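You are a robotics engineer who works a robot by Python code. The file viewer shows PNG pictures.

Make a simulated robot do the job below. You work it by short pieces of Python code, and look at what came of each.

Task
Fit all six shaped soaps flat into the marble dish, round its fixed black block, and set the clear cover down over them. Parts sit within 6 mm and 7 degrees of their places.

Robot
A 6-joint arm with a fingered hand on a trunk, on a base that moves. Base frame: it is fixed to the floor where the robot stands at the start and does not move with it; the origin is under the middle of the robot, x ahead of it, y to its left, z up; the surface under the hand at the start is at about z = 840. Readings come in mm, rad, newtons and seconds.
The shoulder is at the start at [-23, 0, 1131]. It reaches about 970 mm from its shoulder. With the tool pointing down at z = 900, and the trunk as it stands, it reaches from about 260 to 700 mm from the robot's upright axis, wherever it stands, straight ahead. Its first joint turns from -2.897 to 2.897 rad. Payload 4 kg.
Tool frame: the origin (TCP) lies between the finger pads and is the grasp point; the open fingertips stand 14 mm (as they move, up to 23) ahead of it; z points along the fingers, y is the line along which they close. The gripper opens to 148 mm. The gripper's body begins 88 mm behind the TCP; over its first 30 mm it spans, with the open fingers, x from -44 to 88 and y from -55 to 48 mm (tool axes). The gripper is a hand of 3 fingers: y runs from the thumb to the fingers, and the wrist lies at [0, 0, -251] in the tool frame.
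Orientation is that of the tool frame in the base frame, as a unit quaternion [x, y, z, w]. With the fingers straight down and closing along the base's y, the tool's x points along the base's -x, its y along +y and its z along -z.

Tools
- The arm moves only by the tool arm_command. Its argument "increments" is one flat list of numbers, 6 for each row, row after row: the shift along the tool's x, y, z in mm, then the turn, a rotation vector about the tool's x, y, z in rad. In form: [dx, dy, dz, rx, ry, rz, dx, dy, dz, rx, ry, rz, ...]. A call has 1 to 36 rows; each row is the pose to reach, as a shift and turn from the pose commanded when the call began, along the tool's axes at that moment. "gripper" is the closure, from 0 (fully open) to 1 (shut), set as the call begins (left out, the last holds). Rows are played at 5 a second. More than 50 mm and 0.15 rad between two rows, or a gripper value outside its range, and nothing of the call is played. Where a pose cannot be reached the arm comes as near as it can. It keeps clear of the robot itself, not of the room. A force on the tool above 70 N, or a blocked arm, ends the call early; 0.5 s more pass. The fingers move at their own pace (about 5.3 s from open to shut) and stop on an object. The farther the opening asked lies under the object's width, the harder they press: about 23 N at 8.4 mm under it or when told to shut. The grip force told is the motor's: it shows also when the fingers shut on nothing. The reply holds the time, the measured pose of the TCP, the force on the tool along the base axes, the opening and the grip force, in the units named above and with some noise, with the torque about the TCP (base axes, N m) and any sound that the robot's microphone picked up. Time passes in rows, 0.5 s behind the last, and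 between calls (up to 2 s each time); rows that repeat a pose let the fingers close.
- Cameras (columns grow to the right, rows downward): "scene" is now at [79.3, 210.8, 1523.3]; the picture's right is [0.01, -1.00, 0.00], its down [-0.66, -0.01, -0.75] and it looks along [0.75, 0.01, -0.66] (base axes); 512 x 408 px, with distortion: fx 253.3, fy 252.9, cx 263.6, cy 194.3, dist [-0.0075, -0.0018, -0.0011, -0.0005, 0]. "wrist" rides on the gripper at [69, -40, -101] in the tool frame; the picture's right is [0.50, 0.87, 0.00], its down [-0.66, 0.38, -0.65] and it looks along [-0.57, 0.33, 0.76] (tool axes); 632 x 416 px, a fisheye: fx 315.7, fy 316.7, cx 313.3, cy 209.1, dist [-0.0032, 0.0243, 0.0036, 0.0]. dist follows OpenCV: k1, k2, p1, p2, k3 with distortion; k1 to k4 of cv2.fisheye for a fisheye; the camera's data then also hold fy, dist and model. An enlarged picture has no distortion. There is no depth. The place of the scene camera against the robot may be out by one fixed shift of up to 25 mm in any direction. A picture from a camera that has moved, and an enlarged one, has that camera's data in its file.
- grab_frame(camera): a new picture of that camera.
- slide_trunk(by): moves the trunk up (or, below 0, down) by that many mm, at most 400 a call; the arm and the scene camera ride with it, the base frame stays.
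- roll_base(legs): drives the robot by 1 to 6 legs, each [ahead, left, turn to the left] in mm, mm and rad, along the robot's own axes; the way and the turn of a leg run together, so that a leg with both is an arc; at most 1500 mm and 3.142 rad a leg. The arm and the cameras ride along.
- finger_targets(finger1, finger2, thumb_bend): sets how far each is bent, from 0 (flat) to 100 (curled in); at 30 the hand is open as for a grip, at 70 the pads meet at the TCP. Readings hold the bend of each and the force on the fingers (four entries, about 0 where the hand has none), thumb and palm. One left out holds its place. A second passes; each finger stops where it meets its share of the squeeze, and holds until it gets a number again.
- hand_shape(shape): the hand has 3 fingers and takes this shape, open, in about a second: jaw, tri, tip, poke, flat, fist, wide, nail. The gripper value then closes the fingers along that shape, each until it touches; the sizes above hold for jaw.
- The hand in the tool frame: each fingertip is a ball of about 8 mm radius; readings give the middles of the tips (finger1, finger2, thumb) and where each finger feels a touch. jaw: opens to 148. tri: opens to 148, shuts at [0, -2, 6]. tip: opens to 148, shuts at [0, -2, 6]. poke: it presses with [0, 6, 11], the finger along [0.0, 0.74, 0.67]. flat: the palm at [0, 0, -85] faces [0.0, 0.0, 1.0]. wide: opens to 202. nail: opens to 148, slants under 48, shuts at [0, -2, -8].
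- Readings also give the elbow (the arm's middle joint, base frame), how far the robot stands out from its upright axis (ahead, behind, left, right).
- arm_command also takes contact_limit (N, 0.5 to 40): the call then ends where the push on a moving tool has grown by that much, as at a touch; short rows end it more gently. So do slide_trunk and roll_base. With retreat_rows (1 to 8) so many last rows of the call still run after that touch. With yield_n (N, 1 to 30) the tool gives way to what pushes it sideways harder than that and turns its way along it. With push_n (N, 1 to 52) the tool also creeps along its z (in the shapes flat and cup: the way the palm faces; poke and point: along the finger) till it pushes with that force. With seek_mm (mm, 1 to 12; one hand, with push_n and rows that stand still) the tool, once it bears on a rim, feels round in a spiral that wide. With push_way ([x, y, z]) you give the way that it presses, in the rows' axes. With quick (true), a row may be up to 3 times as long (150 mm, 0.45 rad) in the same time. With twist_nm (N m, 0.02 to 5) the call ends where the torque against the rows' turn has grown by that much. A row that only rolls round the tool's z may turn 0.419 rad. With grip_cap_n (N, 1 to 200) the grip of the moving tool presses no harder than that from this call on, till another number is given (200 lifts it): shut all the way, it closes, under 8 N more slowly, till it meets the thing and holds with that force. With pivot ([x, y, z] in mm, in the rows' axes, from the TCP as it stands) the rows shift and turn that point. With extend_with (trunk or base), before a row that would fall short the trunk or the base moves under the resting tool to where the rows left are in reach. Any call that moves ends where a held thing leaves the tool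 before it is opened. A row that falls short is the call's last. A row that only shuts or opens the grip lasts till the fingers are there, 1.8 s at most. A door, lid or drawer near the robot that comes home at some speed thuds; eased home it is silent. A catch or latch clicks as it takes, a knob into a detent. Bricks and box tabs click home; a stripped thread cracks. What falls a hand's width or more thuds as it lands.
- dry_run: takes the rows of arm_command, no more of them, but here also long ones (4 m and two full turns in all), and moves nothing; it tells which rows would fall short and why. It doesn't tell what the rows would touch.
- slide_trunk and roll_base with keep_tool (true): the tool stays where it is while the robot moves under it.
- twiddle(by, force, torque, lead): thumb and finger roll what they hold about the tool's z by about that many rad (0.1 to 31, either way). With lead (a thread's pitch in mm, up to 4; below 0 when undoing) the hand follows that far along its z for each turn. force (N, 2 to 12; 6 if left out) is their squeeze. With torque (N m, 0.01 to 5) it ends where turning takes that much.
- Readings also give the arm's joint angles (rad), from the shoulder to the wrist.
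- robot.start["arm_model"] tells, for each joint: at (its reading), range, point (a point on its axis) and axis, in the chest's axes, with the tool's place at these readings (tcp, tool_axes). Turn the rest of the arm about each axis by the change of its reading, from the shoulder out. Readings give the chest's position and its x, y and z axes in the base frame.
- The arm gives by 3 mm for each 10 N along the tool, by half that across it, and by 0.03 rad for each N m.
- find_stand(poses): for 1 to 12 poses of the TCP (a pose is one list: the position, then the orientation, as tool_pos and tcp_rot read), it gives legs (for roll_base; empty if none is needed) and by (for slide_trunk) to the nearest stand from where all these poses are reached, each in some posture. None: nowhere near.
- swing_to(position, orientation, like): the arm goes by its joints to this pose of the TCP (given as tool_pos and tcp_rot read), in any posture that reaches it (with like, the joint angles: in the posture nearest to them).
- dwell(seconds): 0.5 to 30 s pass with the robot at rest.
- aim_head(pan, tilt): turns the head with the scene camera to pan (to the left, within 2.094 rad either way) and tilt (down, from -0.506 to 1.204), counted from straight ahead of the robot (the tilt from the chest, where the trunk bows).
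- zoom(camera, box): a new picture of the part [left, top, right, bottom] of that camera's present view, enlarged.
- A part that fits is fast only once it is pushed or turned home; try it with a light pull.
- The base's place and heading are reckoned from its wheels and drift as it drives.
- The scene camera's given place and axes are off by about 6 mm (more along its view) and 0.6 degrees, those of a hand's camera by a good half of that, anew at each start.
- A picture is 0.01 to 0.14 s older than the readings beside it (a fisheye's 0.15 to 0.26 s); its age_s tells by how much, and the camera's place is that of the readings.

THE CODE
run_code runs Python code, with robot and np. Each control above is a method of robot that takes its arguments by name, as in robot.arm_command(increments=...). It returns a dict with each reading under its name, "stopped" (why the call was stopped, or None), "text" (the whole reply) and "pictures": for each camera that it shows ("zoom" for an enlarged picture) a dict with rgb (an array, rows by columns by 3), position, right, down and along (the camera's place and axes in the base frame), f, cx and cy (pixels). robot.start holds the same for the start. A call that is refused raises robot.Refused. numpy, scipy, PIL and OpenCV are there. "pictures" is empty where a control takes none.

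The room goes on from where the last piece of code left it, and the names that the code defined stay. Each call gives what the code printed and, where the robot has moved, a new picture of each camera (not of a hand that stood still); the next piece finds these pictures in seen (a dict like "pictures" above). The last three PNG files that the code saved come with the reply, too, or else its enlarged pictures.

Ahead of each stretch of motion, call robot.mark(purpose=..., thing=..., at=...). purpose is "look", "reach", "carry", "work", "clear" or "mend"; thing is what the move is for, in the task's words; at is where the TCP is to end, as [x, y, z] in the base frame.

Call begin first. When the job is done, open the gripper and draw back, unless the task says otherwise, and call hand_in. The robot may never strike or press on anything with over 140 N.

Request:
begin()

```text
The code runs in /workdir/runs/start0.
time_s: 0.0
tool_pos: [377.3, 242.0, 1150.1]
tcp_rot: [0.0, 1.0, -0.001, 0.0]
ft_force: [0.2, 0.5, -0.1]
moment: [-0.02, -0.01, 0.02]
gripper_width: 147.8
finger_force: 0.0
shape: jaw
bend: [30.0, 30.0, 30.0]
finger forces: [0.0, 0.0, 0.1, 0.1, 0.0, 0.0]
fingertips: [[70.9, 41.3, 5.8], [-71.3, 41.3, 6.1], [0.0, -81.8, 6.4]]
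joint angles: [-0.586, 0.143, 0.0, 1.672, -0.075, 1.222, -0.962]
elbow: [100.5, 49.6, 1481.9]
trunk travel left (down, up): [-280.0, 37.0]
robot x, y, heading: [-3.4, -0.1, -0.001]
stands out: [460.0, 274.0, 334.0, 260.0]
chest position: [-53.5, 0.1, 1135.6]
chest axes: [[0.9919, 0.0, -0.1269], [0.0, 1.0, 0.0], [0.1269, 0.0, 0.9919]]
head pan, tilt: [0.009, 0.719]
at 0 s; pictures: scene, wrist
```

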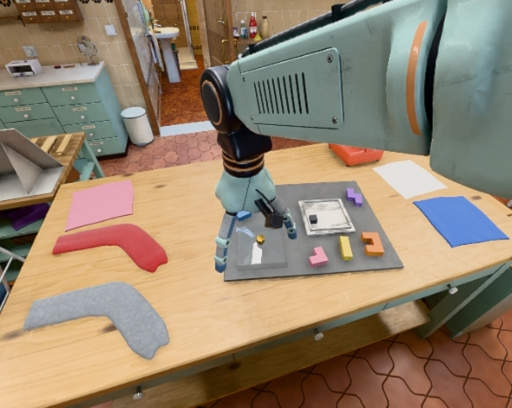

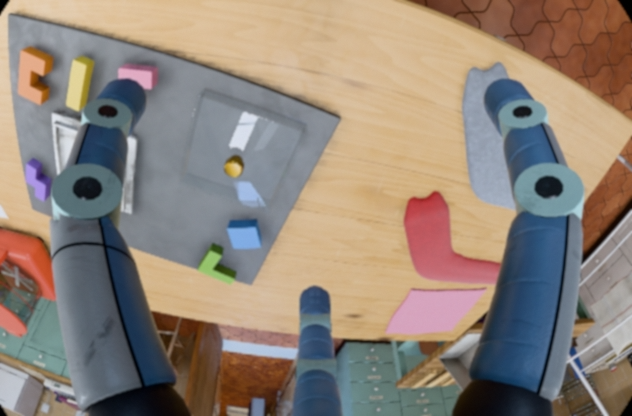

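```python
import cv2, json
from PIL import Image
print(robot.start.keys())
for k,v in robot.start['pictures'].items():
    print(k,{a:b for a,b in v.items() if a!='rgb'})
print(robot.start['arm_model'])
z1=robot.zoom(camera='scene',box=[285,175,405,275])
z2=robot.zoom(camera='scene',box=[205,175,325,275])
z3=robot.zoom(camera='wrist',box=[150,70,350,300])
for z in (z1,z2,z3):
    print({a:(b if a!='rgb' else b.shape) for a,b in z['pictures']['zoom'].items()})
```

```text
dict_keys(['stopped', 'text', 'time_s', 'tool_pos', 'tcp_rot', 'ft_force', 'moment', 'gripper_width', 'finger_force', 'shape', 'bend', 'finger forces', 'fingertips', 'joint angles', 'elbow', 'trunk travel left (down, up)', 'robot x, y, heading', 'stands out', 'chest position', 'chest axes', 'head pan, tilt', 'pictures', 'arm_model'])
scene {'position': array([  79.3,  210.8, 1523.3]), 'right': array([ 0.0081, -1.    ,  0.    ]), 'down': array([-0.659 , -0.0053, -0.7521]), 'along': array([ 0.7521,  0.0061, -0.6591]), 'f': 253.3, 'cx': 263.6, 'cy': 194.3, 'fy': 252.9, 'dist': array([-0.0075, -0.0018, -0.0011, -0.0005,  0.    ]), 'model': 'radial', 'age_s': 0.118}
wrist {'position': array([ 308.2,  201.8, 1249.6]), 'right': array([-4.994e-01,  8.664e-01, -5.000e-04]), 'down': array([0.6558, 0.3784, 0.6532]), 'along': array([ 0.5662,  0.3258, -0.7572]), 'f': 315.7, 'cx': 313.3, 'cy': 209.1, 'fy': 316.7, 'dist': array([-0.0032,  0.0243,  0.0036,  0.    ]), 'model': 'fisheye', 'age_s': 0.174}
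{'at': [-0.58678, 0.14347, 0.0, 1.67168, -0.07487, 1.22103, -0.96203], 'range': [[-2.86234, 2.86234], [-1.46608, 2.05949], [0.0, 0.0], [0.03491, 2.56563], [-2.86234, 2.86234], [-2.00713, 2.00713], [-3.00197, 3.00197]], 'point': [[30.0, 0.0, -167.5], [30.0, 0.0, 0.0], [43.4, 8.9, 111.2], [105.9, 50.5, 365.1], [202.9, 115.0, 375.2], [392.8, 241.2, 318.4], [401.7, 241.3, 248.9]], 'axis': [[0.0, 0.0, -1.0], [-0.5537, 0.8327, 0.0], [0.0, 0.0, 0.0], [-0.5537, 0.8327, 0.0], [0.808, 0.5372, -0.242], [-0.5672, 0.8204, -0.0725], [0.127, 0.0001, -0.9919]], 'slides': [False, False, False, False, False, False, False], 'tcp': [424.7, 241.3, 69.7], 'tool_axes': [[-0.9919, 0.0, -0.127], [0.0, 1.0, 0.0001], [0.127, 0.0001, -0.9919]]}
{'position': array([  79.3,  210.8, 1523.3]), 'right': array([ 0.0081, -1.    ,  0.    ]), 'down': array([-0.659 , -0.0053, -0.7521]), 'along': array([ 0.7521,  0.0061, -0.6591]), 'f': 1030.0, 'cx': -76.6, 'cy': 78.5, 'age_s': 0.118, 'rgb': (410, 512, 3)}
{'position': array([  79.3,  210.8, 1523.3]), 'right': array([ 0.0081, -1.    ,  0.    ]), 'down': array([-0.659 , -0.0053, -0.7521]), 'along': array([ 0.7521,  0.0061, -0.6591]), 'f': 1033.6, 'cx': 249.9, 'cy': 78.9, 'age_s': 0.118, 'rgb': (410, 512, 3)}
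{'position': array([ 308.2,  201.8, 1249.6]), 'right': array([-4.994e-01,  8.664e-01, -5.000e-04]), 'down': array([0.6558, 0.3784, 0.6532]), 'along': array([ 0.5662,  0.3258, -0.7572]), 'f': 748.5, 'cx': 497.7, 'cy': 388.4, 'age_s': 0.174, 'rgb': (632, 632, 3)}
at 0 s; pictures: 002_zoom.png, 003_zoom.png, 004_zoom.png
```

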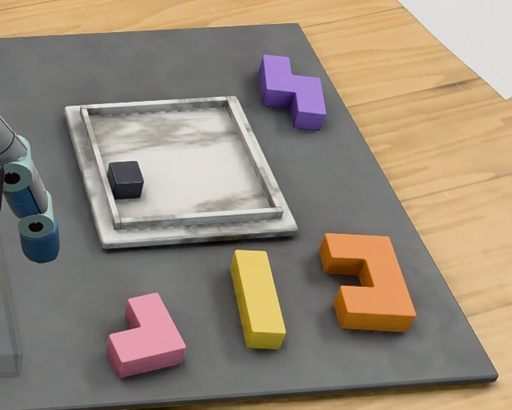

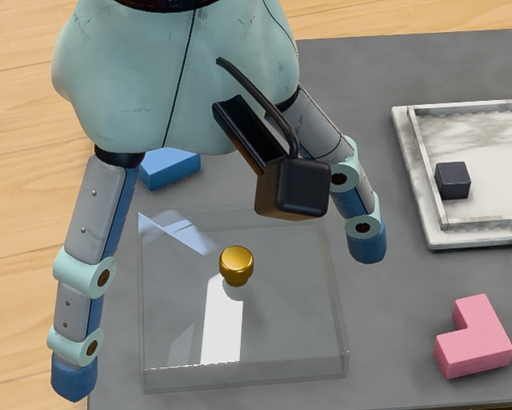

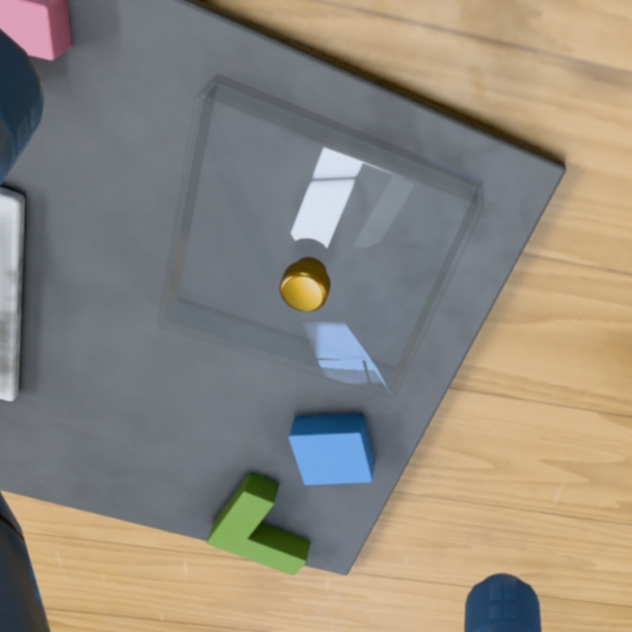

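```python
import os, pickle
Z={}
def zoom(name,cam,box):
    z=robot.zoom(camera=cam,box=box)['pictures']['zoom']
    Z[name]=z
    return z
def show(name,fn=None,s=2):
    im=Z[name]['rgb']
    im=cv2.resize(im,None,fx=s,fy=s,interpolation=cv2.INTER_CUBIC)
    Image.fromarray(im).save(fn or name+'.png')
zoom('s_dish','scene',[290,180,370,244])
zoom('s_front','scene',[303,220,388,280])
zoom('w_bg','wrist',[180,195,285,300])
for n in ['s_dish','s_front','w_bg']:
    show(n); print({a:(b if a!='rgb' else b.shape) for a,b in Z[n].items()})
```

```text
{'position': array([  79.3,  210.8, 1523.3]), 'right': array([ 0.0081, -1.    ,  0.    ]), 'down': array([-0.659 , -0.0053, -0.7521]), 'along': array([ 0.7521,  0.0061, -0.6591]), 'f': 1613.8, 'cx': -168.1, 'cy': 91.1, 'age_s': 0.118, 'rgb': (410, 512, 3)}
{'position': array([  79.3,  210.8, 1523.3]), 'right': array([ 0.0081, -1.    ,  0.    ]), 'down': array([-0.659 , -0.0053, -0.7521]), 'along': array([ 0.7521,  0.0061, -0.6591]), 'f': 1516.1, 'cx': -236.3, 'cy': -130.7, 'age_s': 0.118, 'rgb': (410, 512, 3)}
{'position': array([ 308.2,  201.8, 1249.6]), 'right': array([-4.994e-01,  8.664e-01, -5.000e-04]), 'down': array([0.6558, 0.3784, 0.6532]), 'along': array([ 0.5662,  0.3258, -0.7572]), 'f': 1694.1, 'cx': 784.0, 'cy': 89.5, 'age_s': 0.174, 'rgb': (632, 632, 3)}
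at 0 s; pictures: s_dish.png, s_front.png, w_bg.png
```

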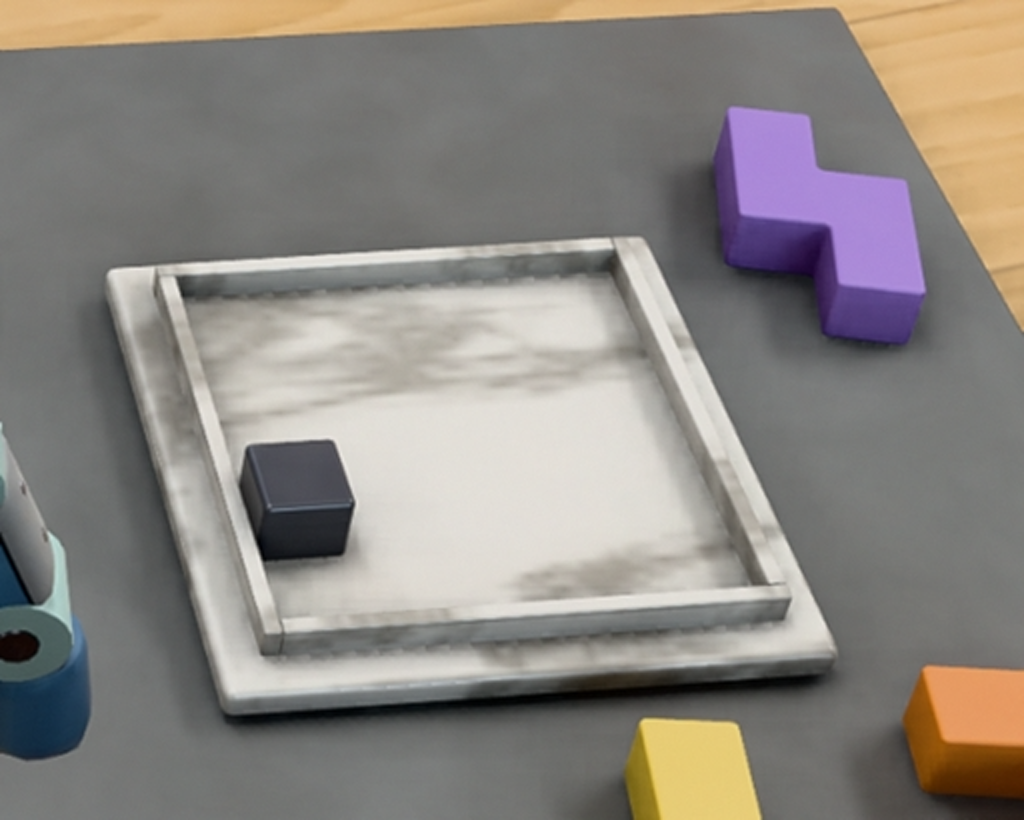

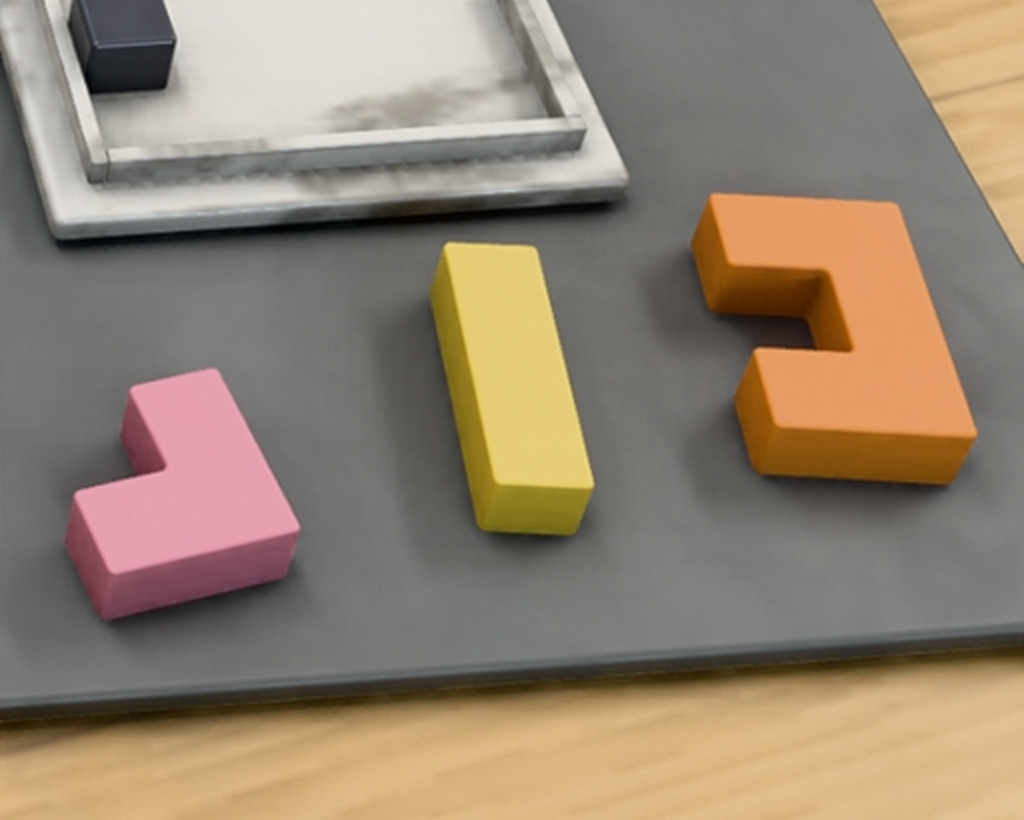

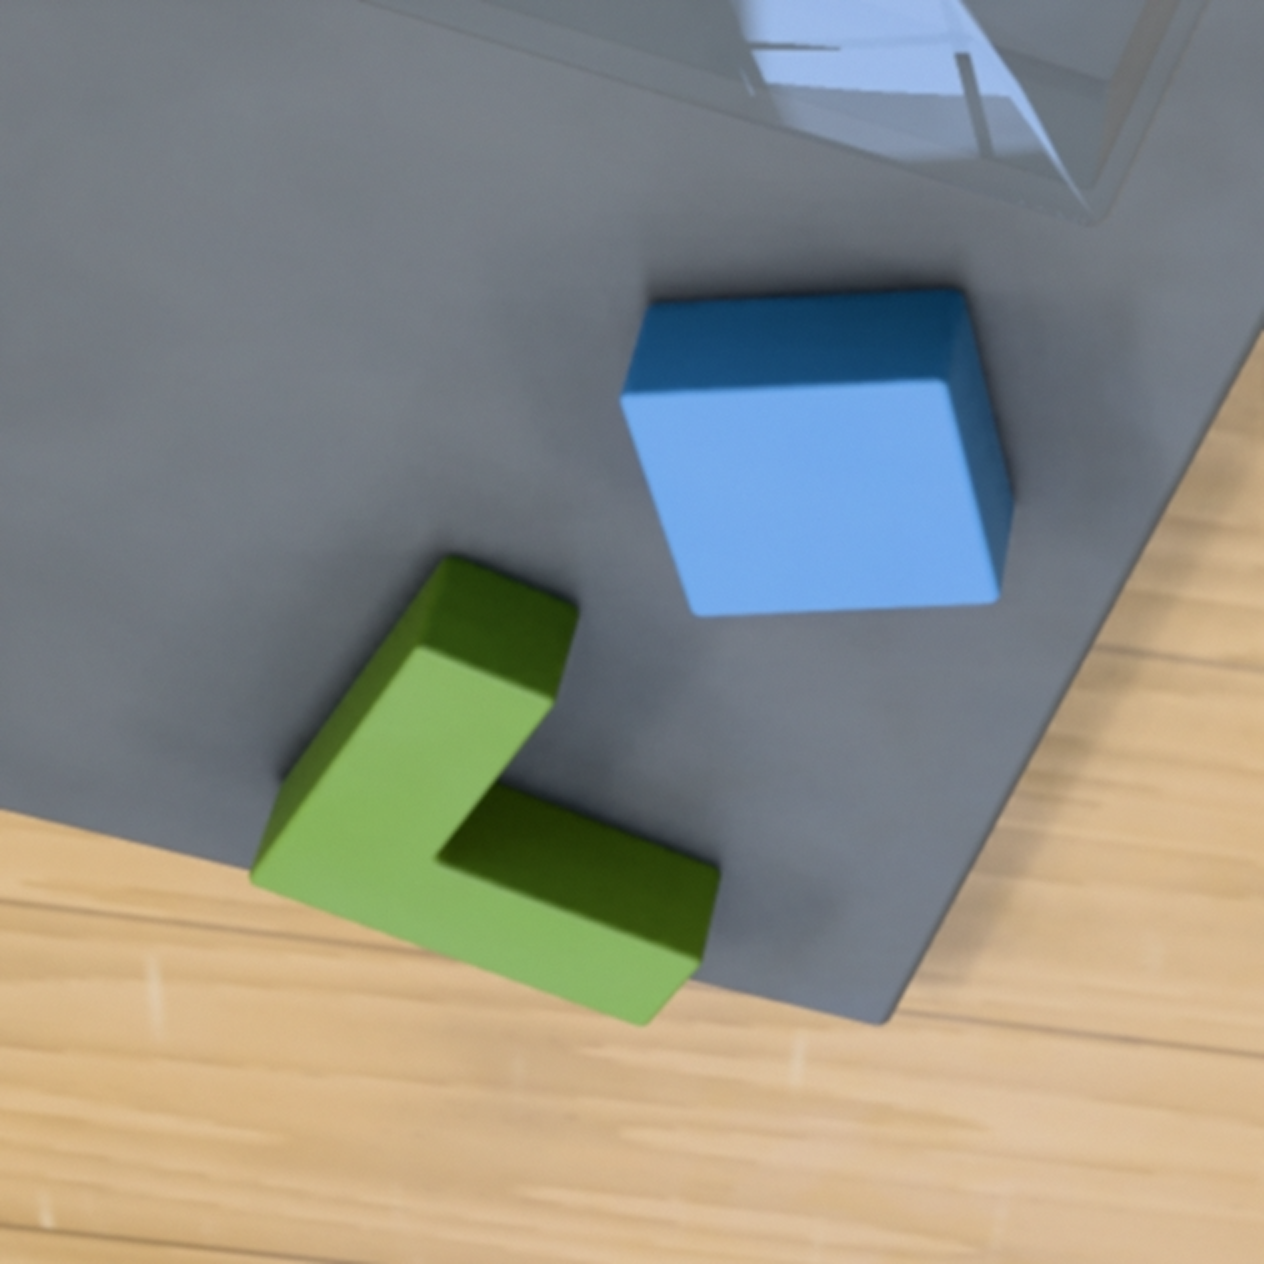

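```python
np.set_printoptions(precision=2,suppress=True,linewidth=150)
def ray(c,u,v):
    x=(u-c['cx'])/c['f']; y=(v-c['cy'])/c.get('fy',c['f'])
    m=c.get('model')
    if m=='fisheye':
        K=np.array([[c['f'],0,c['cx']],[0,c['fy'],c['cy']],[0,0,1.]])
        x,y=cv2.fisheye.undistortPoints(np.array([[[u,v]]],float),K,np.array(c['dist'],float)).ravel()
    elif m=='radial':
        K=np.array([[c['f'],0,c['cx']],[0,c['fy'],c['cy']],[0,0,1.]])
        x,y=cv2.undistortPoints(np.array([[[u,v]]],float),K,np.array(c['dist'],float)).ravel()
    d=x*np.array(c['right'])+y*np.array(c['down'])+np.array(c['along'])
    return np.array(c['position'],float),d/np.linalg.norm(d)
def bp(c,u,v,z,s=1):
    o,d=ray(c,(u+.5)/s-.5,(v+.5)/s-.5)
    return o+d*(z-o[2])/d[2]
def poly(c,pts,z,s=2):
    P=np.array([bp(c,u,v,z,s) for u,v in pts])
    for i in range(len(P)):
        e=P[(i+1)%len(P)]-P[i]
        print('  ',P[i],'len %.1f ang %.1f'%(np.linalg.norm(e),np.degrees(np.arctan2(e[1],e[0]))))
    return P
print('purple');poly(Z['s_dish'],[(730,107),(809,115),(818,168),(907,180),(924,294),(838,285),(829,223),(740,215)],865)
print('black');poly(Z['s_dish'],[(246,444),(333,439),(355,503),(267,509)],870)
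print('dish base');poly(Z['s_dish'],[(106,269),(645,237),(837,655),(225,698)],850)
print('rim outer');poly(Z['s_dish'],[(156,267),(642,237),(790,599),(263,635)],860)
print('pink');poly(Z['s_front'],[(131,386),(217,368),(300,527),(110,574),(74,492),(166,470)],865)
print('yellow');poly(Z['s_front'],[(445,242),(537,245),(594,487),(494,484)],865)
print('orange');poly(Z['s_front'],[(711,194),(897,202),(977,436),(775,427),(755,348),(853,351),(830,270),(728,264)],865)
print('blue');poly(Z['w_bg'],[(620,396),(945,379),(999,602),(695,617)],865)
print('green');poly(Z['w_bg'],[(420,644),(555,702),(434,860),(702,962),(646,1026),(249,880)],865)
zoom('w_front','wrist',[0,20,170,140]);show('w_front')
zoom('w_dish','wrist',[10,100,150,225]);show('w_dish')
zoom('w_cover','wrist',[175,80,315,220]);show('w_cover')
```

```text
purple
   [ 869.75 -121.66  865.  ] len 24.4 ang -98.9
   [ 865.99 -145.76  865.  ] len 25.9 ang 171.5
   [ 840.33 -141.93  865.  ] len 26.7 ang -101.8
   [ 834.87 -168.02  865.  ] len 52.5 ang 169.6
   [ 783.25 -158.57  865.  ] len 24.8 ang 81.4
   [ 786.97 -134.01  865.  ] len 28.1 ang -9.4
   [ 814.71 -138.61  865.  ] len 26.5 ang 82.5
   [ 818.16 -112.35  865.  ] len 52.4 ang -10.2
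black
   [714.65  52.41 870.  ] len 24.8 ang -85.0
   [716.81  27.67 870.  ] len 24.7 ang -174.3
   [692.27  25.22 870.  ] len 24.7 ang 95.7
   [689.81  49.8  870.  ] len 25.0 ang 6.0
dish base
   [808.49  81.05 850.  ] len 169.5 ang -84.6
   [824.49 -87.72 850.  ] len 169.3 ang -175.0
   [ 655.83 -102.59  850.  ] len 168.6 ang 95.6
   [639.5   65.22 850.  ] len 169.7 ang 5.3
rim outer
   [798.67  67.75 860.  ] len 150.8 ang -84.4
   [813.41 -82.37 860.  ] len 146.6 ang -176.9
   [667.   -90.41 860.  ] len 145.6 ang 95.5
   [653.02  54.51 860.  ] len 146.2 ang 5.2
pink
   [571.78  55.03 865.  ] len 24.5 ang -75.7
   [577.82  31.29 865.  ] len 51.1 ang -165.3
   [528.37  18.28 865.  ] len 52.1 ang 105.8
   [514.17  68.43 865.  ] len 25.0 ang 13.7
   [538.42  74.36 865.  ] len 25.6 ang -74.3
   [545.34  49.73 865.  ] len 27.0 ang 11.3
yellow
   [621.21 -38.83 865.  ] len 25.2 ang -91.9
   [620.36 -64.05 865.  ] len 79.5 ang 176.7
   [541.03 -59.5  865.  ] len 25.5 ang 88.4
   [541.74 -34.01 865.  ] len 79.6 ang -3.5
orange
   [ 639.07 -117.42  865.  ] len 51.4 ang -92.8
   [ 636.58 -168.77  865.  ] len 79.1 ang 176.2
   [ 557.63 -163.49  865.  ] len 51.9 ang 87.3
   [ 560.04 -111.63  865.  ] len 25.6 ang -5.2
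   [ 585.58 -113.95  865.  ] len 26.0 ang -91.7
   [ 584.79 -139.9   865.  ] len 27.6 ang -5.2
   [ 612.24 -142.38  865.  ] len 27.5 ang 86.1
   [ 614.11 -114.98  865.  ] len 25.1 ang -5.6
blue
   [710.32 259.56 865.  ] len 52.2 ang 124.1
   [681.06 302.76 865.  ] len 52.2 ang 33.0
   [724.82 331.22 865.  ] len 51.9 ang -55.9
   [753.92 288.3  865.  ] len 52.2 ang -146.6
green
   [783.79 250.2  865.  ] len 25.0 ang 83.1
   [786.79 275.04 865.  ] len 53.3 ang -5.0
   [839.85 270.44 865.  ] len 53.1 ang 85.0
   [844.53 323.37 865.  ] len 24.6 ang -4.9
   [869.05 321.25 865.  ] len 78.5 ang -94.8
   [862.43 243.   865.  ] len 79.0 ang 174.8
at 0 s; pictures: w_front.png, w_dish.png, w_cover.png
```

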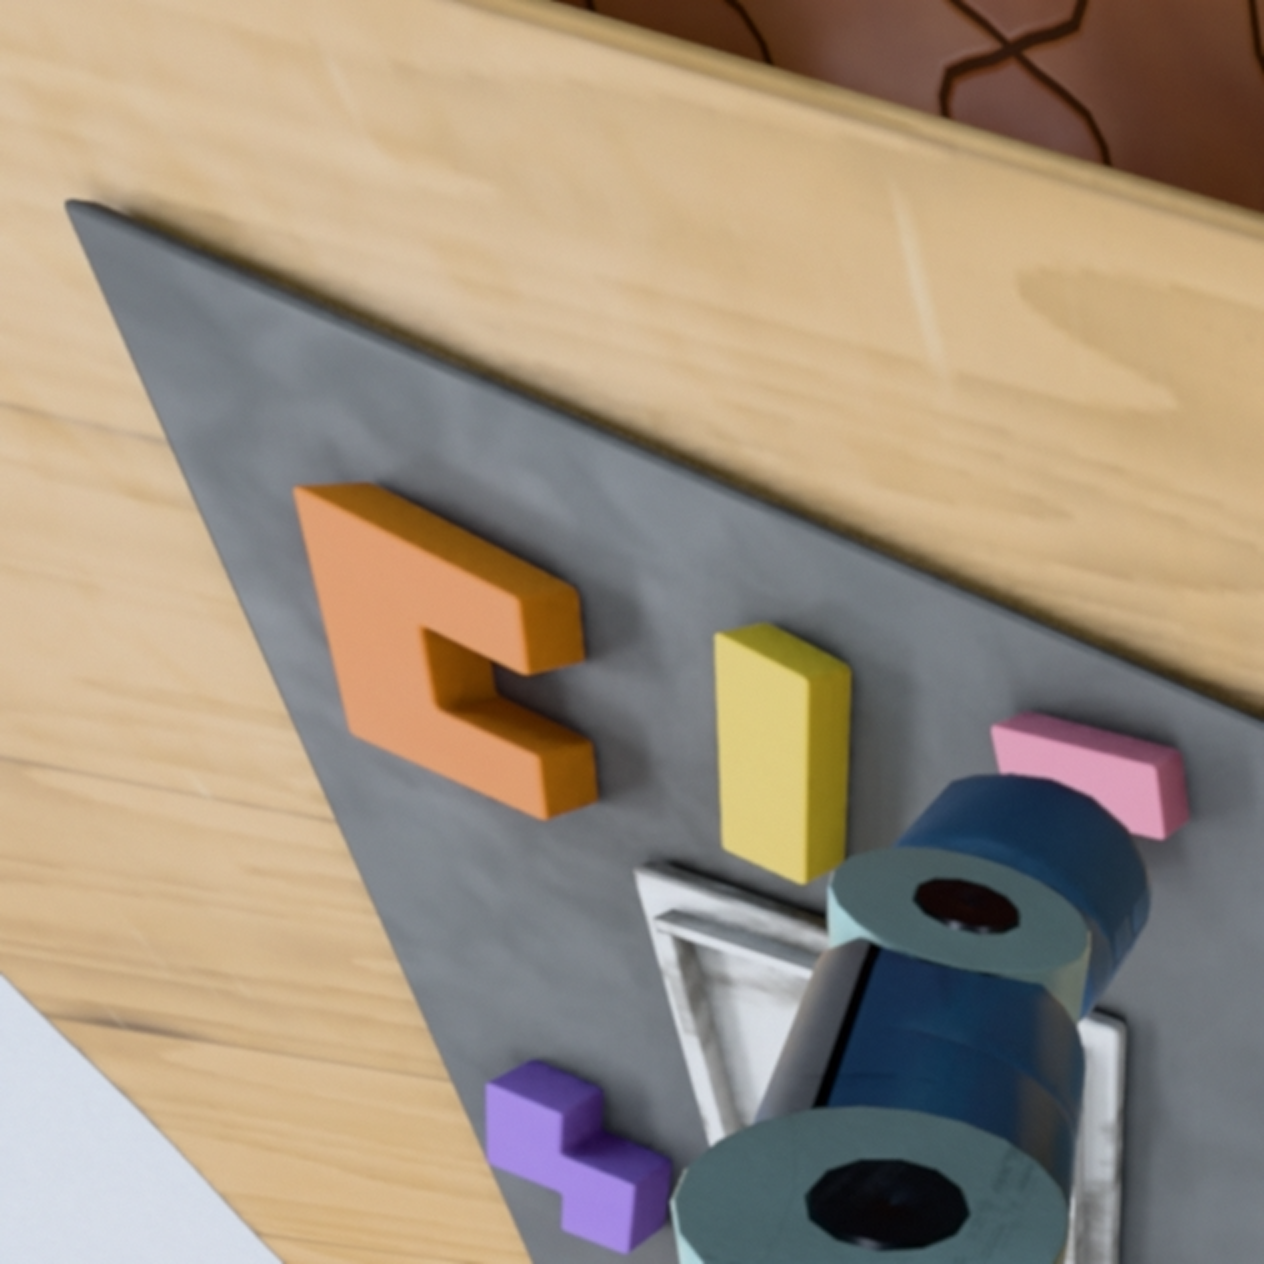

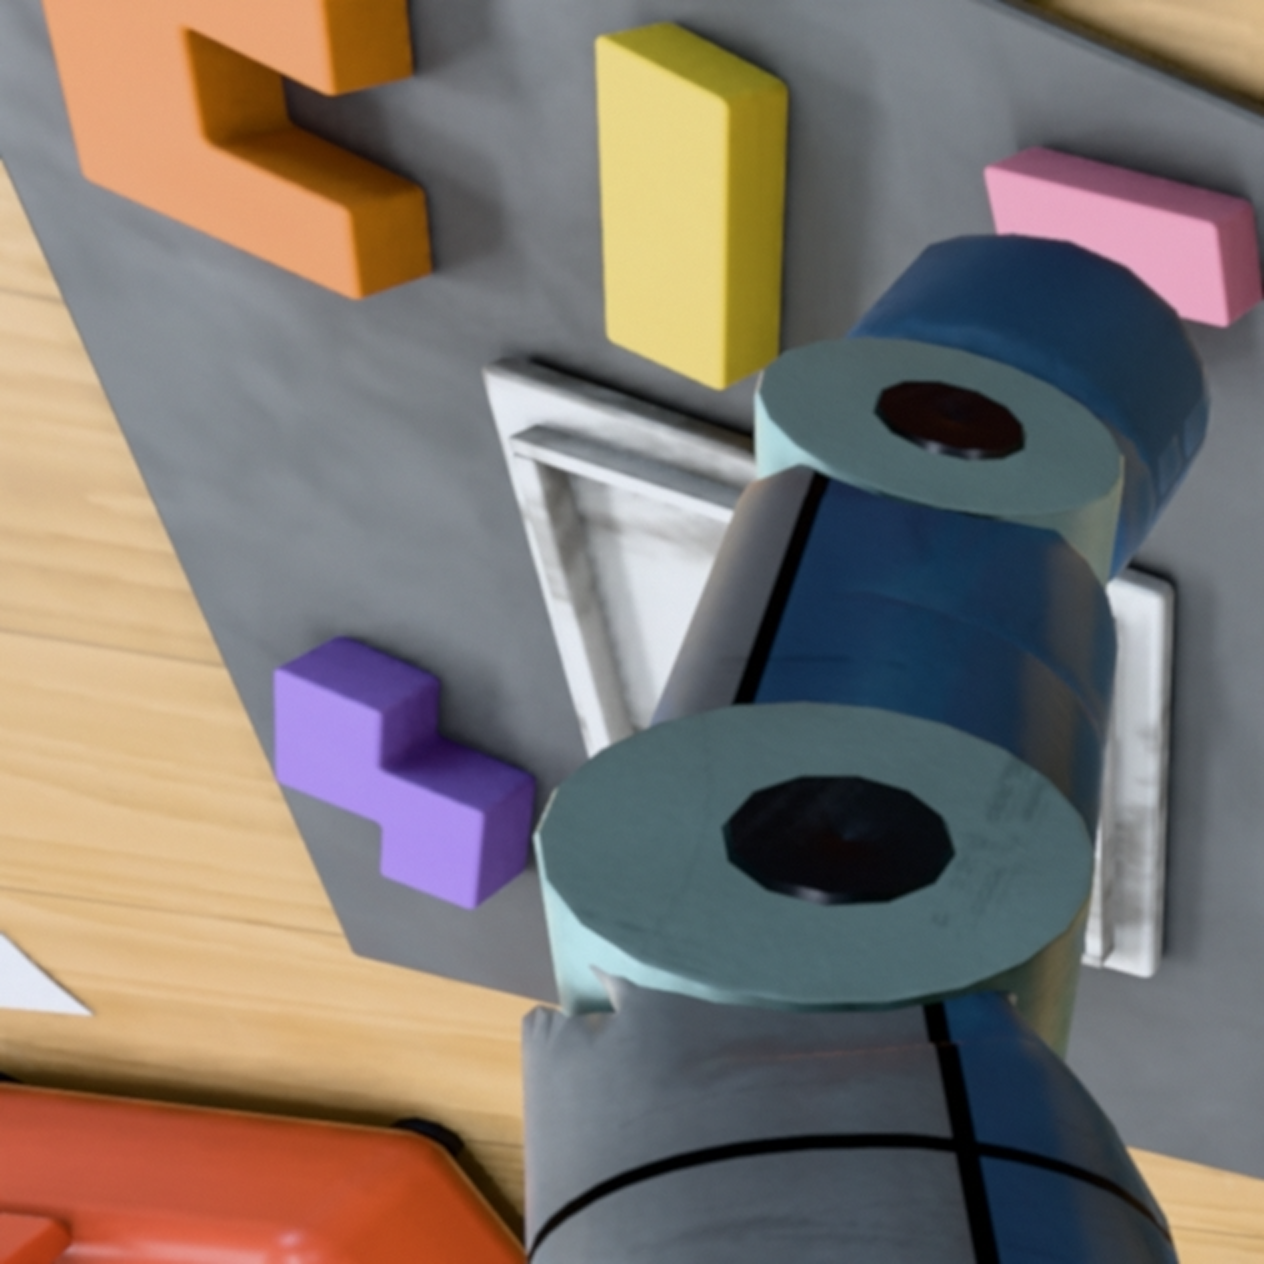

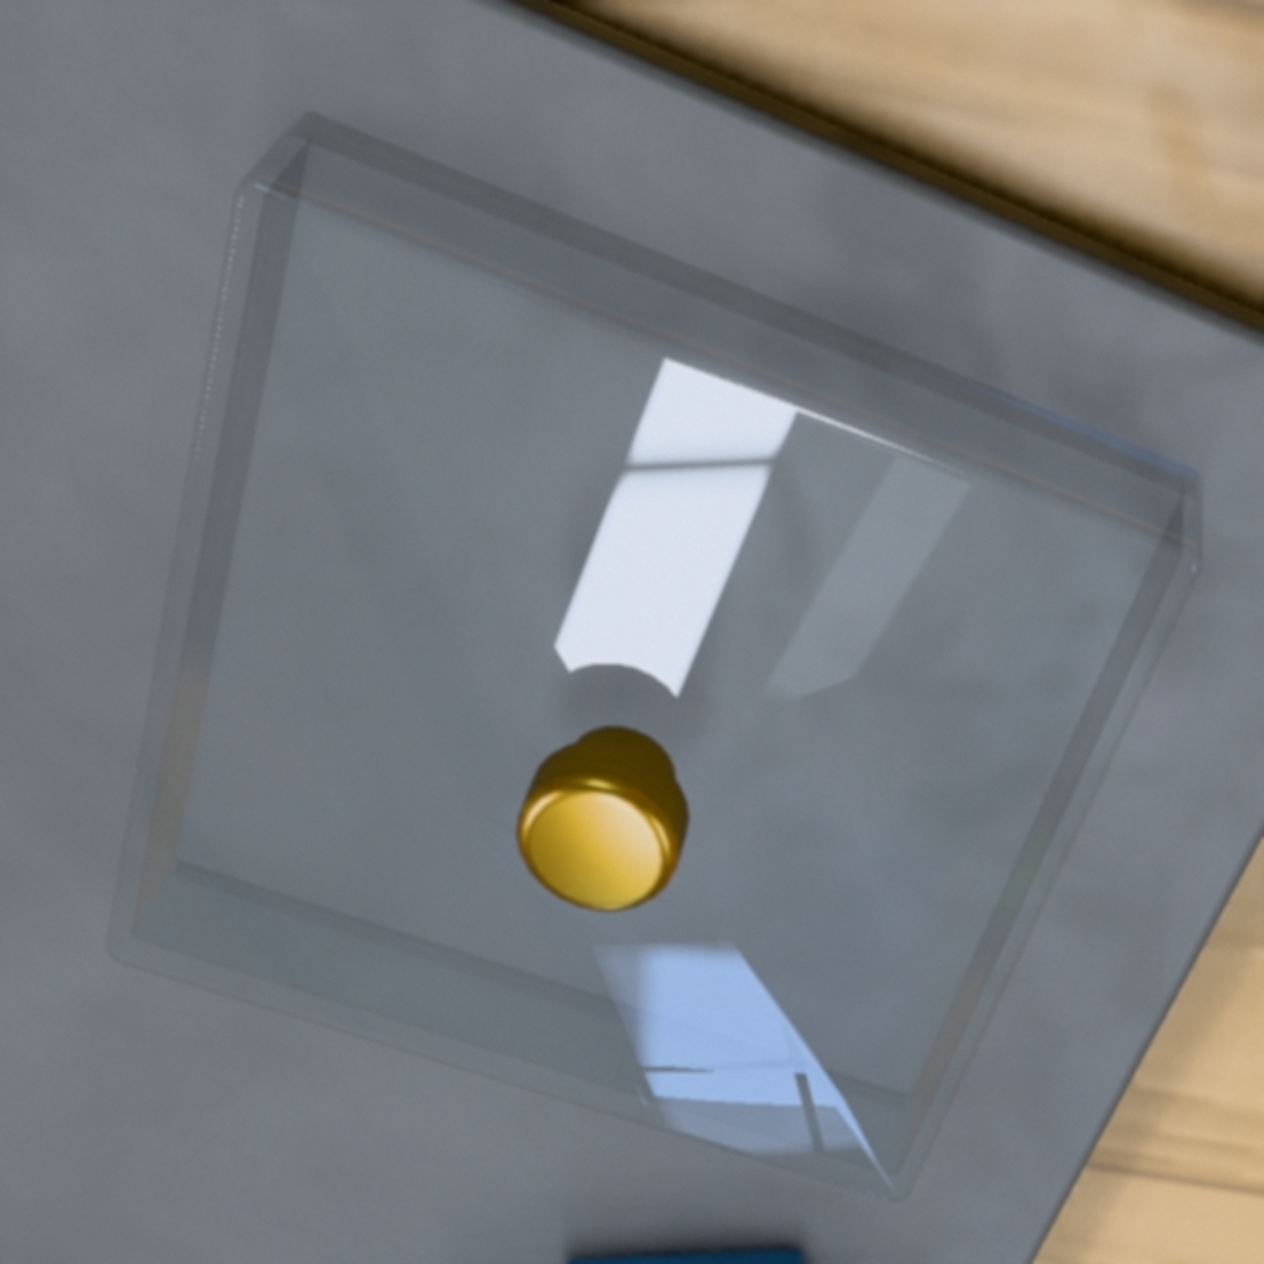

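```python
PC={'S':[(0,0),(1,0),(1,1),(2,1)],'L':[(0,0),(1,0),(0,1)],'I':[(0,0),(1,0),(2,0)],
    'U':[(0,0),(1,0),(2,0),(0,1),(2,1)],'O':[(0,0),(1,0),(0,1),(1,1)],'V':[(0,0),(1,0),(2,0),(2,1),(2,2)]}
def norm(c):
    a=min(x for x,y in c);b=min(y for x,y in c);return tuple(sorted((x-a,y-b) for x,y in c))
def rots(c):
    out={}
    for k in range(4):
        out.setdefault(norm(c),k); c=[(-y,x) for x,y in c]
    return out
sols=[]
def solve(g,left,pl):
    if not left: sols.append((dict(g),dict(pl)));return
    e=next((a,b) for a in range(5) for b in range(5) if (a,b) not in g)
    for n in left:
        for c,k in rots(PC[n]).items():
            o=(e[0]-c[0][0],e[1]-c[0][1]); cs=[(x+o[0],y+o[1]) for x,y in c]
            if all(0<=x<5 and 0<=y<5 and (x,y) not in g for x,y in cs):
                solve({**g,**{q:n for q in cs}},[m for m in left if m!=n],{**pl,n:(k,cs)})
solve({(1,4):'#'},list(PC),{})
for g,pl in sols:
    for a in range(4,-1,-1): print(' '.join(g[(a,b)] for b in range(4,-1,-1)))
    print({n:k*90 for n,(k,c) in pl.items()});print()
print('pink');poly(Z['w_dish'],[(984,168),(1215,221),(1227,327)],865)
print('yellow');poly(Z['w_dish'],[(596,39),(726,99),(722,390),(606,338)],865)
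print('orange');poly(Z['w_front'],[(293,487),(520,597),(528,675),(420,625),(436,706),(540,753),(547,820),(351,734)],865)
print('purple');poly(Z['w_dish'],[(274,670),(381,712),(381,767),(485,810),(473,908),(381,874),(381,822),(277,781)],865)
print('cover bottom');poly(Z['w_cover'],[(307,111),(1202,472),(930,1125),(155,875)],845)
print('cover top');poly(Z['w_cover'],[(238,183),(1203,565),(902,1203),(104,958)],870)
```

```text
V V V O O
V L L O O
V L U U I
# S S U I
S S U U I
{'I': 0, 'U': 0, 'S': 90, 'L': 180, 'V': 90, 'O': 0}

pink
   [510.73  13.93 865.  ] len 52.5 ang 107.1
   [495.32  64.11 865.  ] len 26.0 ang 14.8
   [520.42  70.75 865.  ] len 57.6 ang -99.7
yellow
   [525.61 -64.94 865.  ] len 25.4 ang 91.8
   [524.8  -39.54 865.  ] len 79.7 ang -2.4
   [604.46 -42.89 865.  ] len 25.6 ang -91.3
   [603.87 -68.49 865.  ] len 78.3 ang 177.4
orange
   [ 543.24 -170.63  865.  ] len 53.3 ang 89.1
   [ 544.06 -117.32  865.  ] len 25.9 ang -4.2
   [ 569.9  -119.24  865.  ] len 27.3 ang -90.7
   [ 569.57 -146.58  865.  ] len 27.2 ang -2.4
   [ 596.77 -147.72  865.  ] len 27.6 ang 88.7
   [ 597.42 -120.14  865.  ] len 26.4 ang -4.1
   [ 623.73 -122.01  865.  ] len 52.9 ang -91.7
   [ 622.18 -174.89  865.  ] len 79.1 ang 176.9
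purple
   [ 771.23 -164.14  865.  ] len 25.8 ang 85.1
   [ 773.43 -138.48  865.  ] len 25.7 ang -7.9
   [ 798.89 -141.99  865.  ] len 26.9 ang 81.6
   [ 802.83 -115.34  865.  ] len 53.7 ang -9.7
   [ 855.74 -124.39  865.  ] len 25.2 ang -96.1
   [ 853.05 -149.46  865.  ] len 27.4 ang 172.1
   [ 825.92 -145.72  865.  ] len 26.5 ang -97.6
   [ 822.39 -172.    865.  ] len 51.8 ang 171.3
cover bottom
   [495.47 139.56 845.  ] len 151.5 ang 96.6
   [478.07 290.01 845.  ] len 157.5 ang 8.0
   [633.99 311.92 845.  ] len 157.8 ang -83.5
   [651.77 155.15 845.  ] len 157.1 ang -174.3
cover top
   [499.34 137.47 870.  ] len 156.2 ang 96.4
   [481.8  292.71 870.  ] len 154.4 ang 6.0
   [635.32 308.98 870.  ] len 155.6 ang -83.1
   [654.01 154.49 870.  ] len 155.6 ang -173.7
at 0 s; pictures: none, as the robot has not moved
```

```python
import time
from scipy.spatial.transform import Rotation as Rot
sc=robot.start['pictures']['scene']
for p in [(60,404),(256,341),(400,297),(500,266)]: print(bp(sc,*p,840))
def Rdown(psi):
    # psi (deg): turn about base z from the start orientation; thumb then lies at azimuth psi-90
    return Rot.from_euler('z',psi,degrees=True).as_matrix()@np.diag([-1.,1,-1])
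def pose(p,psi): return list(map(float,p))+list(map(float,Rot.from_matrix(Rdown(psi)).as_quat()))
pts=[(850,265),(717,295),(812,-143),(583,-160),(565,-54),(525,35),(567,223),(715,-15)]
r=robot.find_stand(poses=[pose((x,y,870),0) for x,y in pts]+[pose((850,265,980),0),pose((812,-143,980),0),pose((525,35,980),0)])
print(r['text'])
zoom('s_hand','scene',[200,150,320,280]);show('s_hand')
zoom('s_under','scene',[100,270,512,408]);show('s_under')
zoom('w_thumb','wrist',[250,270,380,416]);show('w_thumb',s=1)
```

```text
[179.62 642.35 840.  ]
[308.31 231.33 840.  ]
[ 423.68 -169.3   840.  ]
[ 524.36 -522.26  840.  ]
legs: [[225.0, 75.0, 0.0]]
by: 0.0
at 0 s; pictures: scene, wrist, s_hand.png, s_under.png, w_thumb.png
```

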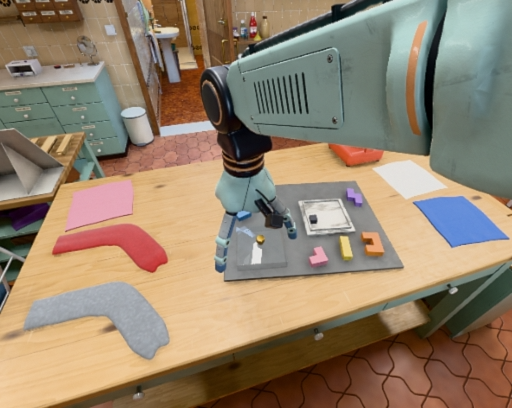

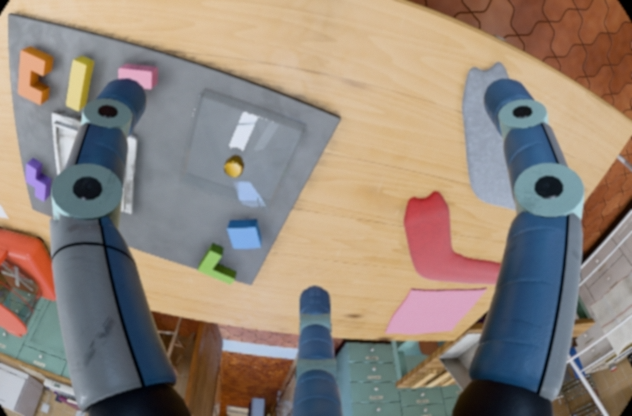

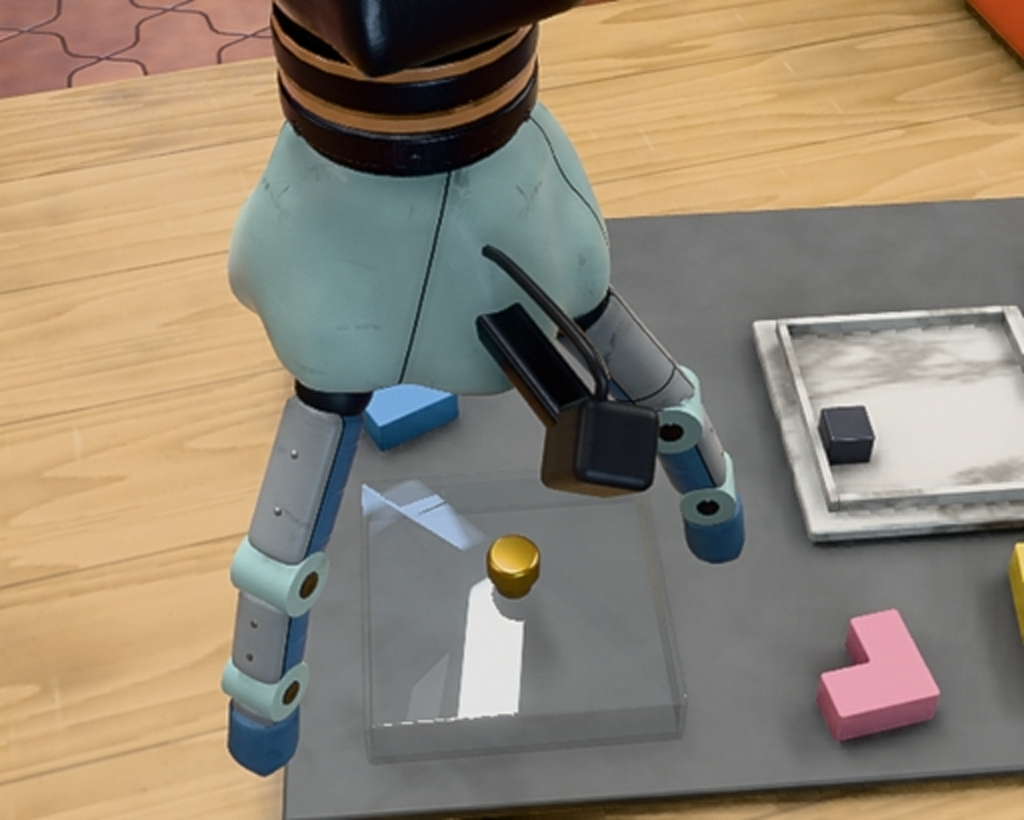

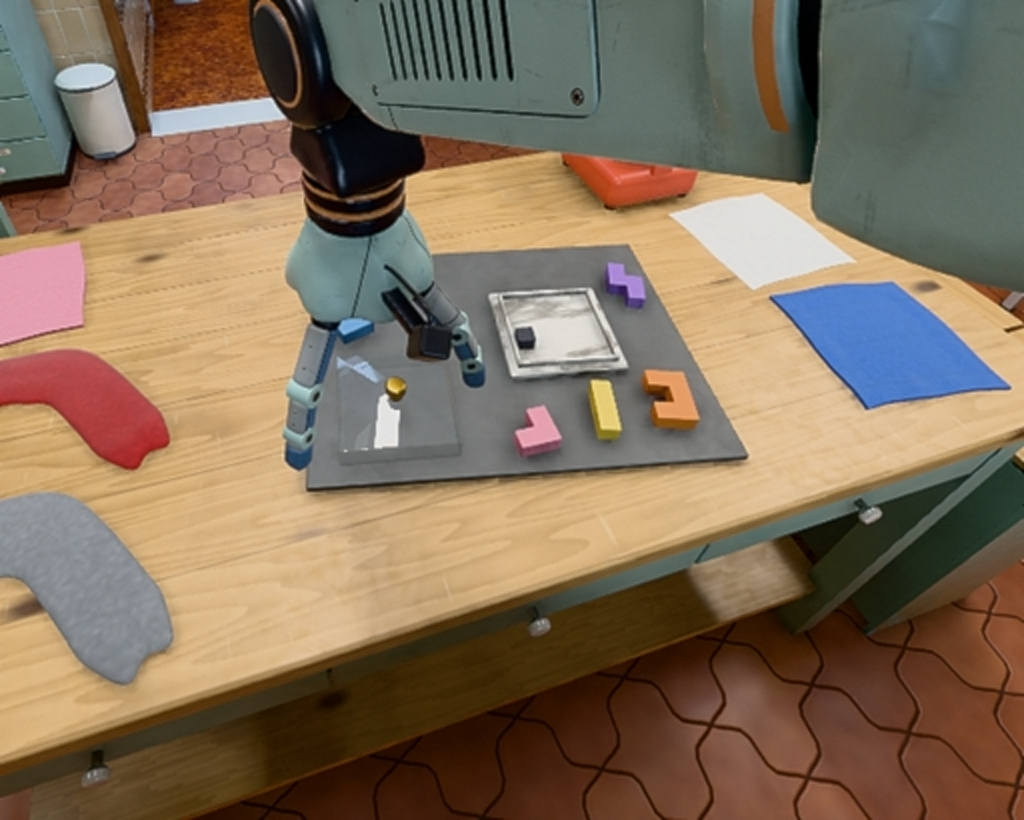

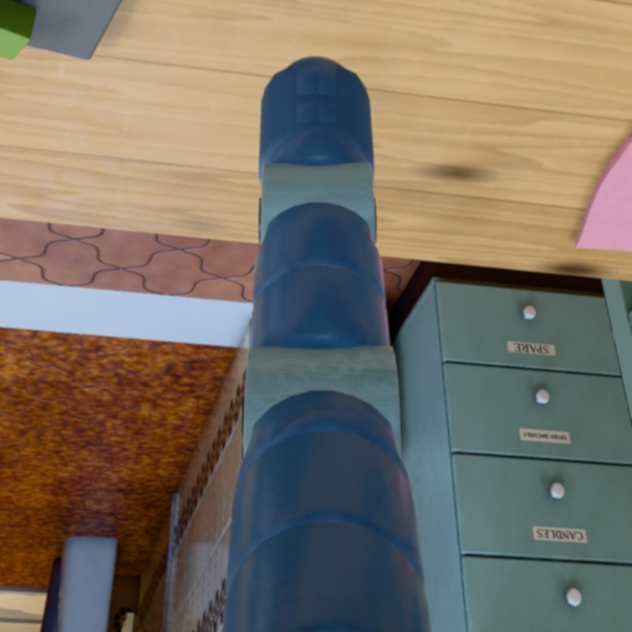

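```python
cur_p=np.array(robot.start['tool_pos']); cur_R=Rot.from_quat(robot.start['tcp_rot']).as_matrix()
def inc(p,R):
    return list(cur_R.T@(np.array(p,float)-cur_p))+list(Rot.from_matrix(cur_R.T@R).as_rotvec())
for p in [(850,262,865),(812,-143,865),(770,-50,870),(717,295,865),(700,0,865),(583,-150,865)]:
    r=robot.dry_run(increments=[float(v) for v in inc(p,Rdown(0))]); print(p,r['text'])
    print(robot.find_stand(poses=[pose(p,0)])['text'])
```

```text
(850, 262, 865) would fall short: row 1 (row 1: the arm is stretched; short by 237.0 mm and 0.0 rad; no clear posture reaches the last pose from here; it does with the base 300.0 mm ahead and 0.0 to the left; with extend_with the robot looks for a place from which the rows are in reach)
fingertips at the last pose, as now bent (base frame): [[779.0, 303.0, 859.0], [921.0, 303.0, 859.0], [850.0, 180.0, 859.0]]
legs: [[225.0, 75.0, 0.0]]
by: 0.0
(812, -143, 865) would fall short: row 1 (row 1: the arm is stretched; short by 168.0 mm and 0.0 rad; no clear posture reaches the last pose from here; it does with the base 200.0 mm ahead and 0.0 to the left; with extend_with the robot looks for a place from which the rows are in reach)
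fingertips at the last pose, as now bent (base frame): [[741.0, -102.0, 858.0], [883.0, -102.0, 858.0], [812.0, -225.0, 858.0]]
legs: [[300.0, -150.0, 0.0]]
by: 0.0
(770, -50, 870) would fall short: row 1 (row 1: the arm is stretched; short by 99.0 mm and 0.0 rad; no clear posture reaches the last pose from here; it does with the base 200.0 mm ahead and 0.0 to the left; it does with the tool turned by [0.0, -0.524, 0.0] rad about the base axes; with extend_with the robot looks for a place from which the rows are in reach)
fingertips at the last pose, as now bent (base frame): [[699.0, -9.0, 863.0], [841.0, -9.0, 863.0], [770.0, -132.0, 863.0]]
legs: [[225.0, 0.0, 0.0]]
by: 0.0
(717, 295, 865) would fall short: row 1 (row 1: the arm is stretched; short by 97.0 mm and 0.0 rad; no clear posture reaches the last pose from here; it does with the base 200.0 mm ahead and 0.0 to the left; with extend_with the robot looks for a place from which the rows are in reach)
fingertips at the last pose, as now bent (base frame): [[646.0, 336.0, 859.0], [788.0, 336.0, 859.0], [717.0, 213.0, 859.0]]
legs: [[225.0, 75.0, 0.0]]
by: 0.0
(700, 0, 865) every row is in reach
fingertips at the last pose, as now bent (base frame): [[629.0, 41.0, 858.0], [771.0, 41.0, 858.0], [700.0, -82.0, 858.0]]
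legs: [[150.0, 0.0, 0.0]]
by: 0.0
(583, -150, 865) every row is in reach
fingertips at the last pose, as now bent (base frame): [[512.0, -109.0, 858.0], [654.0, -109.0, 858.0], [583.0, -232.0, 858.0]]
legs: [[75.0, 0.0, 0.0]]
by: 0.0
at 0 s; pictures: scene, wrist
```

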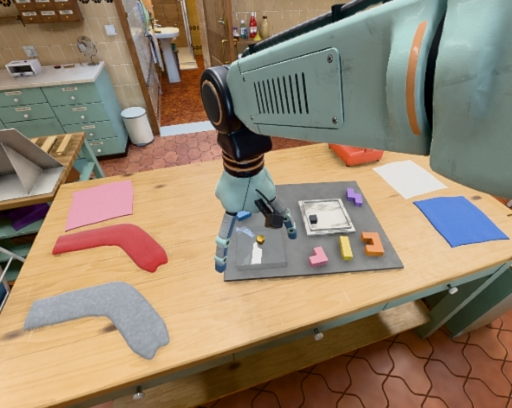

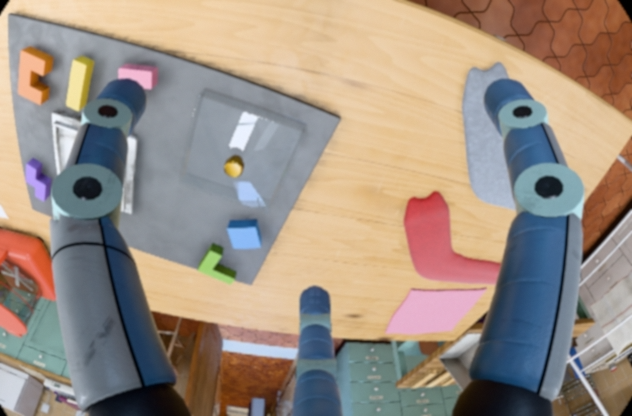

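```python
robot.mark(purpose='look',thing='room between the base and the table',at=[377,242,1150])
r=robot.aim_head(pan=-0.35,tilt=1.15)
print(r['text'])
print({a:b for a,b in r['pictures']['scene'].items() if a!='rgb'})
```

```text
time_s: 1.3
tool_pos: [377.4, 242.0, 1150.1]
tcp_rot: [0.0, 1.0, -0.001, 0.0]
ft_force: [-0.9, 1.2, -0.1]
moment: [-0.01, 0.0, 0.0]
gripper_width: 147.8
finger_force: 0.1
shape: jaw
bend: [30.0, 30.0, 30.0]
finger forces: [0.0, 0.0, 0.0, 0.1, 0.0, 0.0]
fingertips: [[70.9, 41.3, 5.8], [-71.3, 41.3, 6.1], [0.0, -81.8, 6.4]]
joint angles: [-0.586, 0.143, 0.0, 1.672, -0.075, 1.222, -0.962]
elbow: [100.5, 49.6, 1481.9]
trunk travel left (down, up): [-280.0, 37.0]
robot x, y, heading: [-3.4, -0.1, -0.001]
stands out: [460.0, 274.0, 347.0, 260.0]
chest position: [-53.5, 0.1, 1135.6]
chest axes: [[0.9919, 0.0, -0.1269], [0.0, 1.0, 0.0], [0.1269, 0.0, 0.9919]]
head pan, tilt: [-0.351, 1.15]
Traceback (most recent call last):
  File "code7", line 5, in <module>
    print({a:b for a,b in r['pictures']['scene'].items() if a!='rgb'})
                          ~~~~~~~~~~~~~^^^^^^^^^
KeyError: 'scene'
at 1 s; pictures: scene, wrist
```

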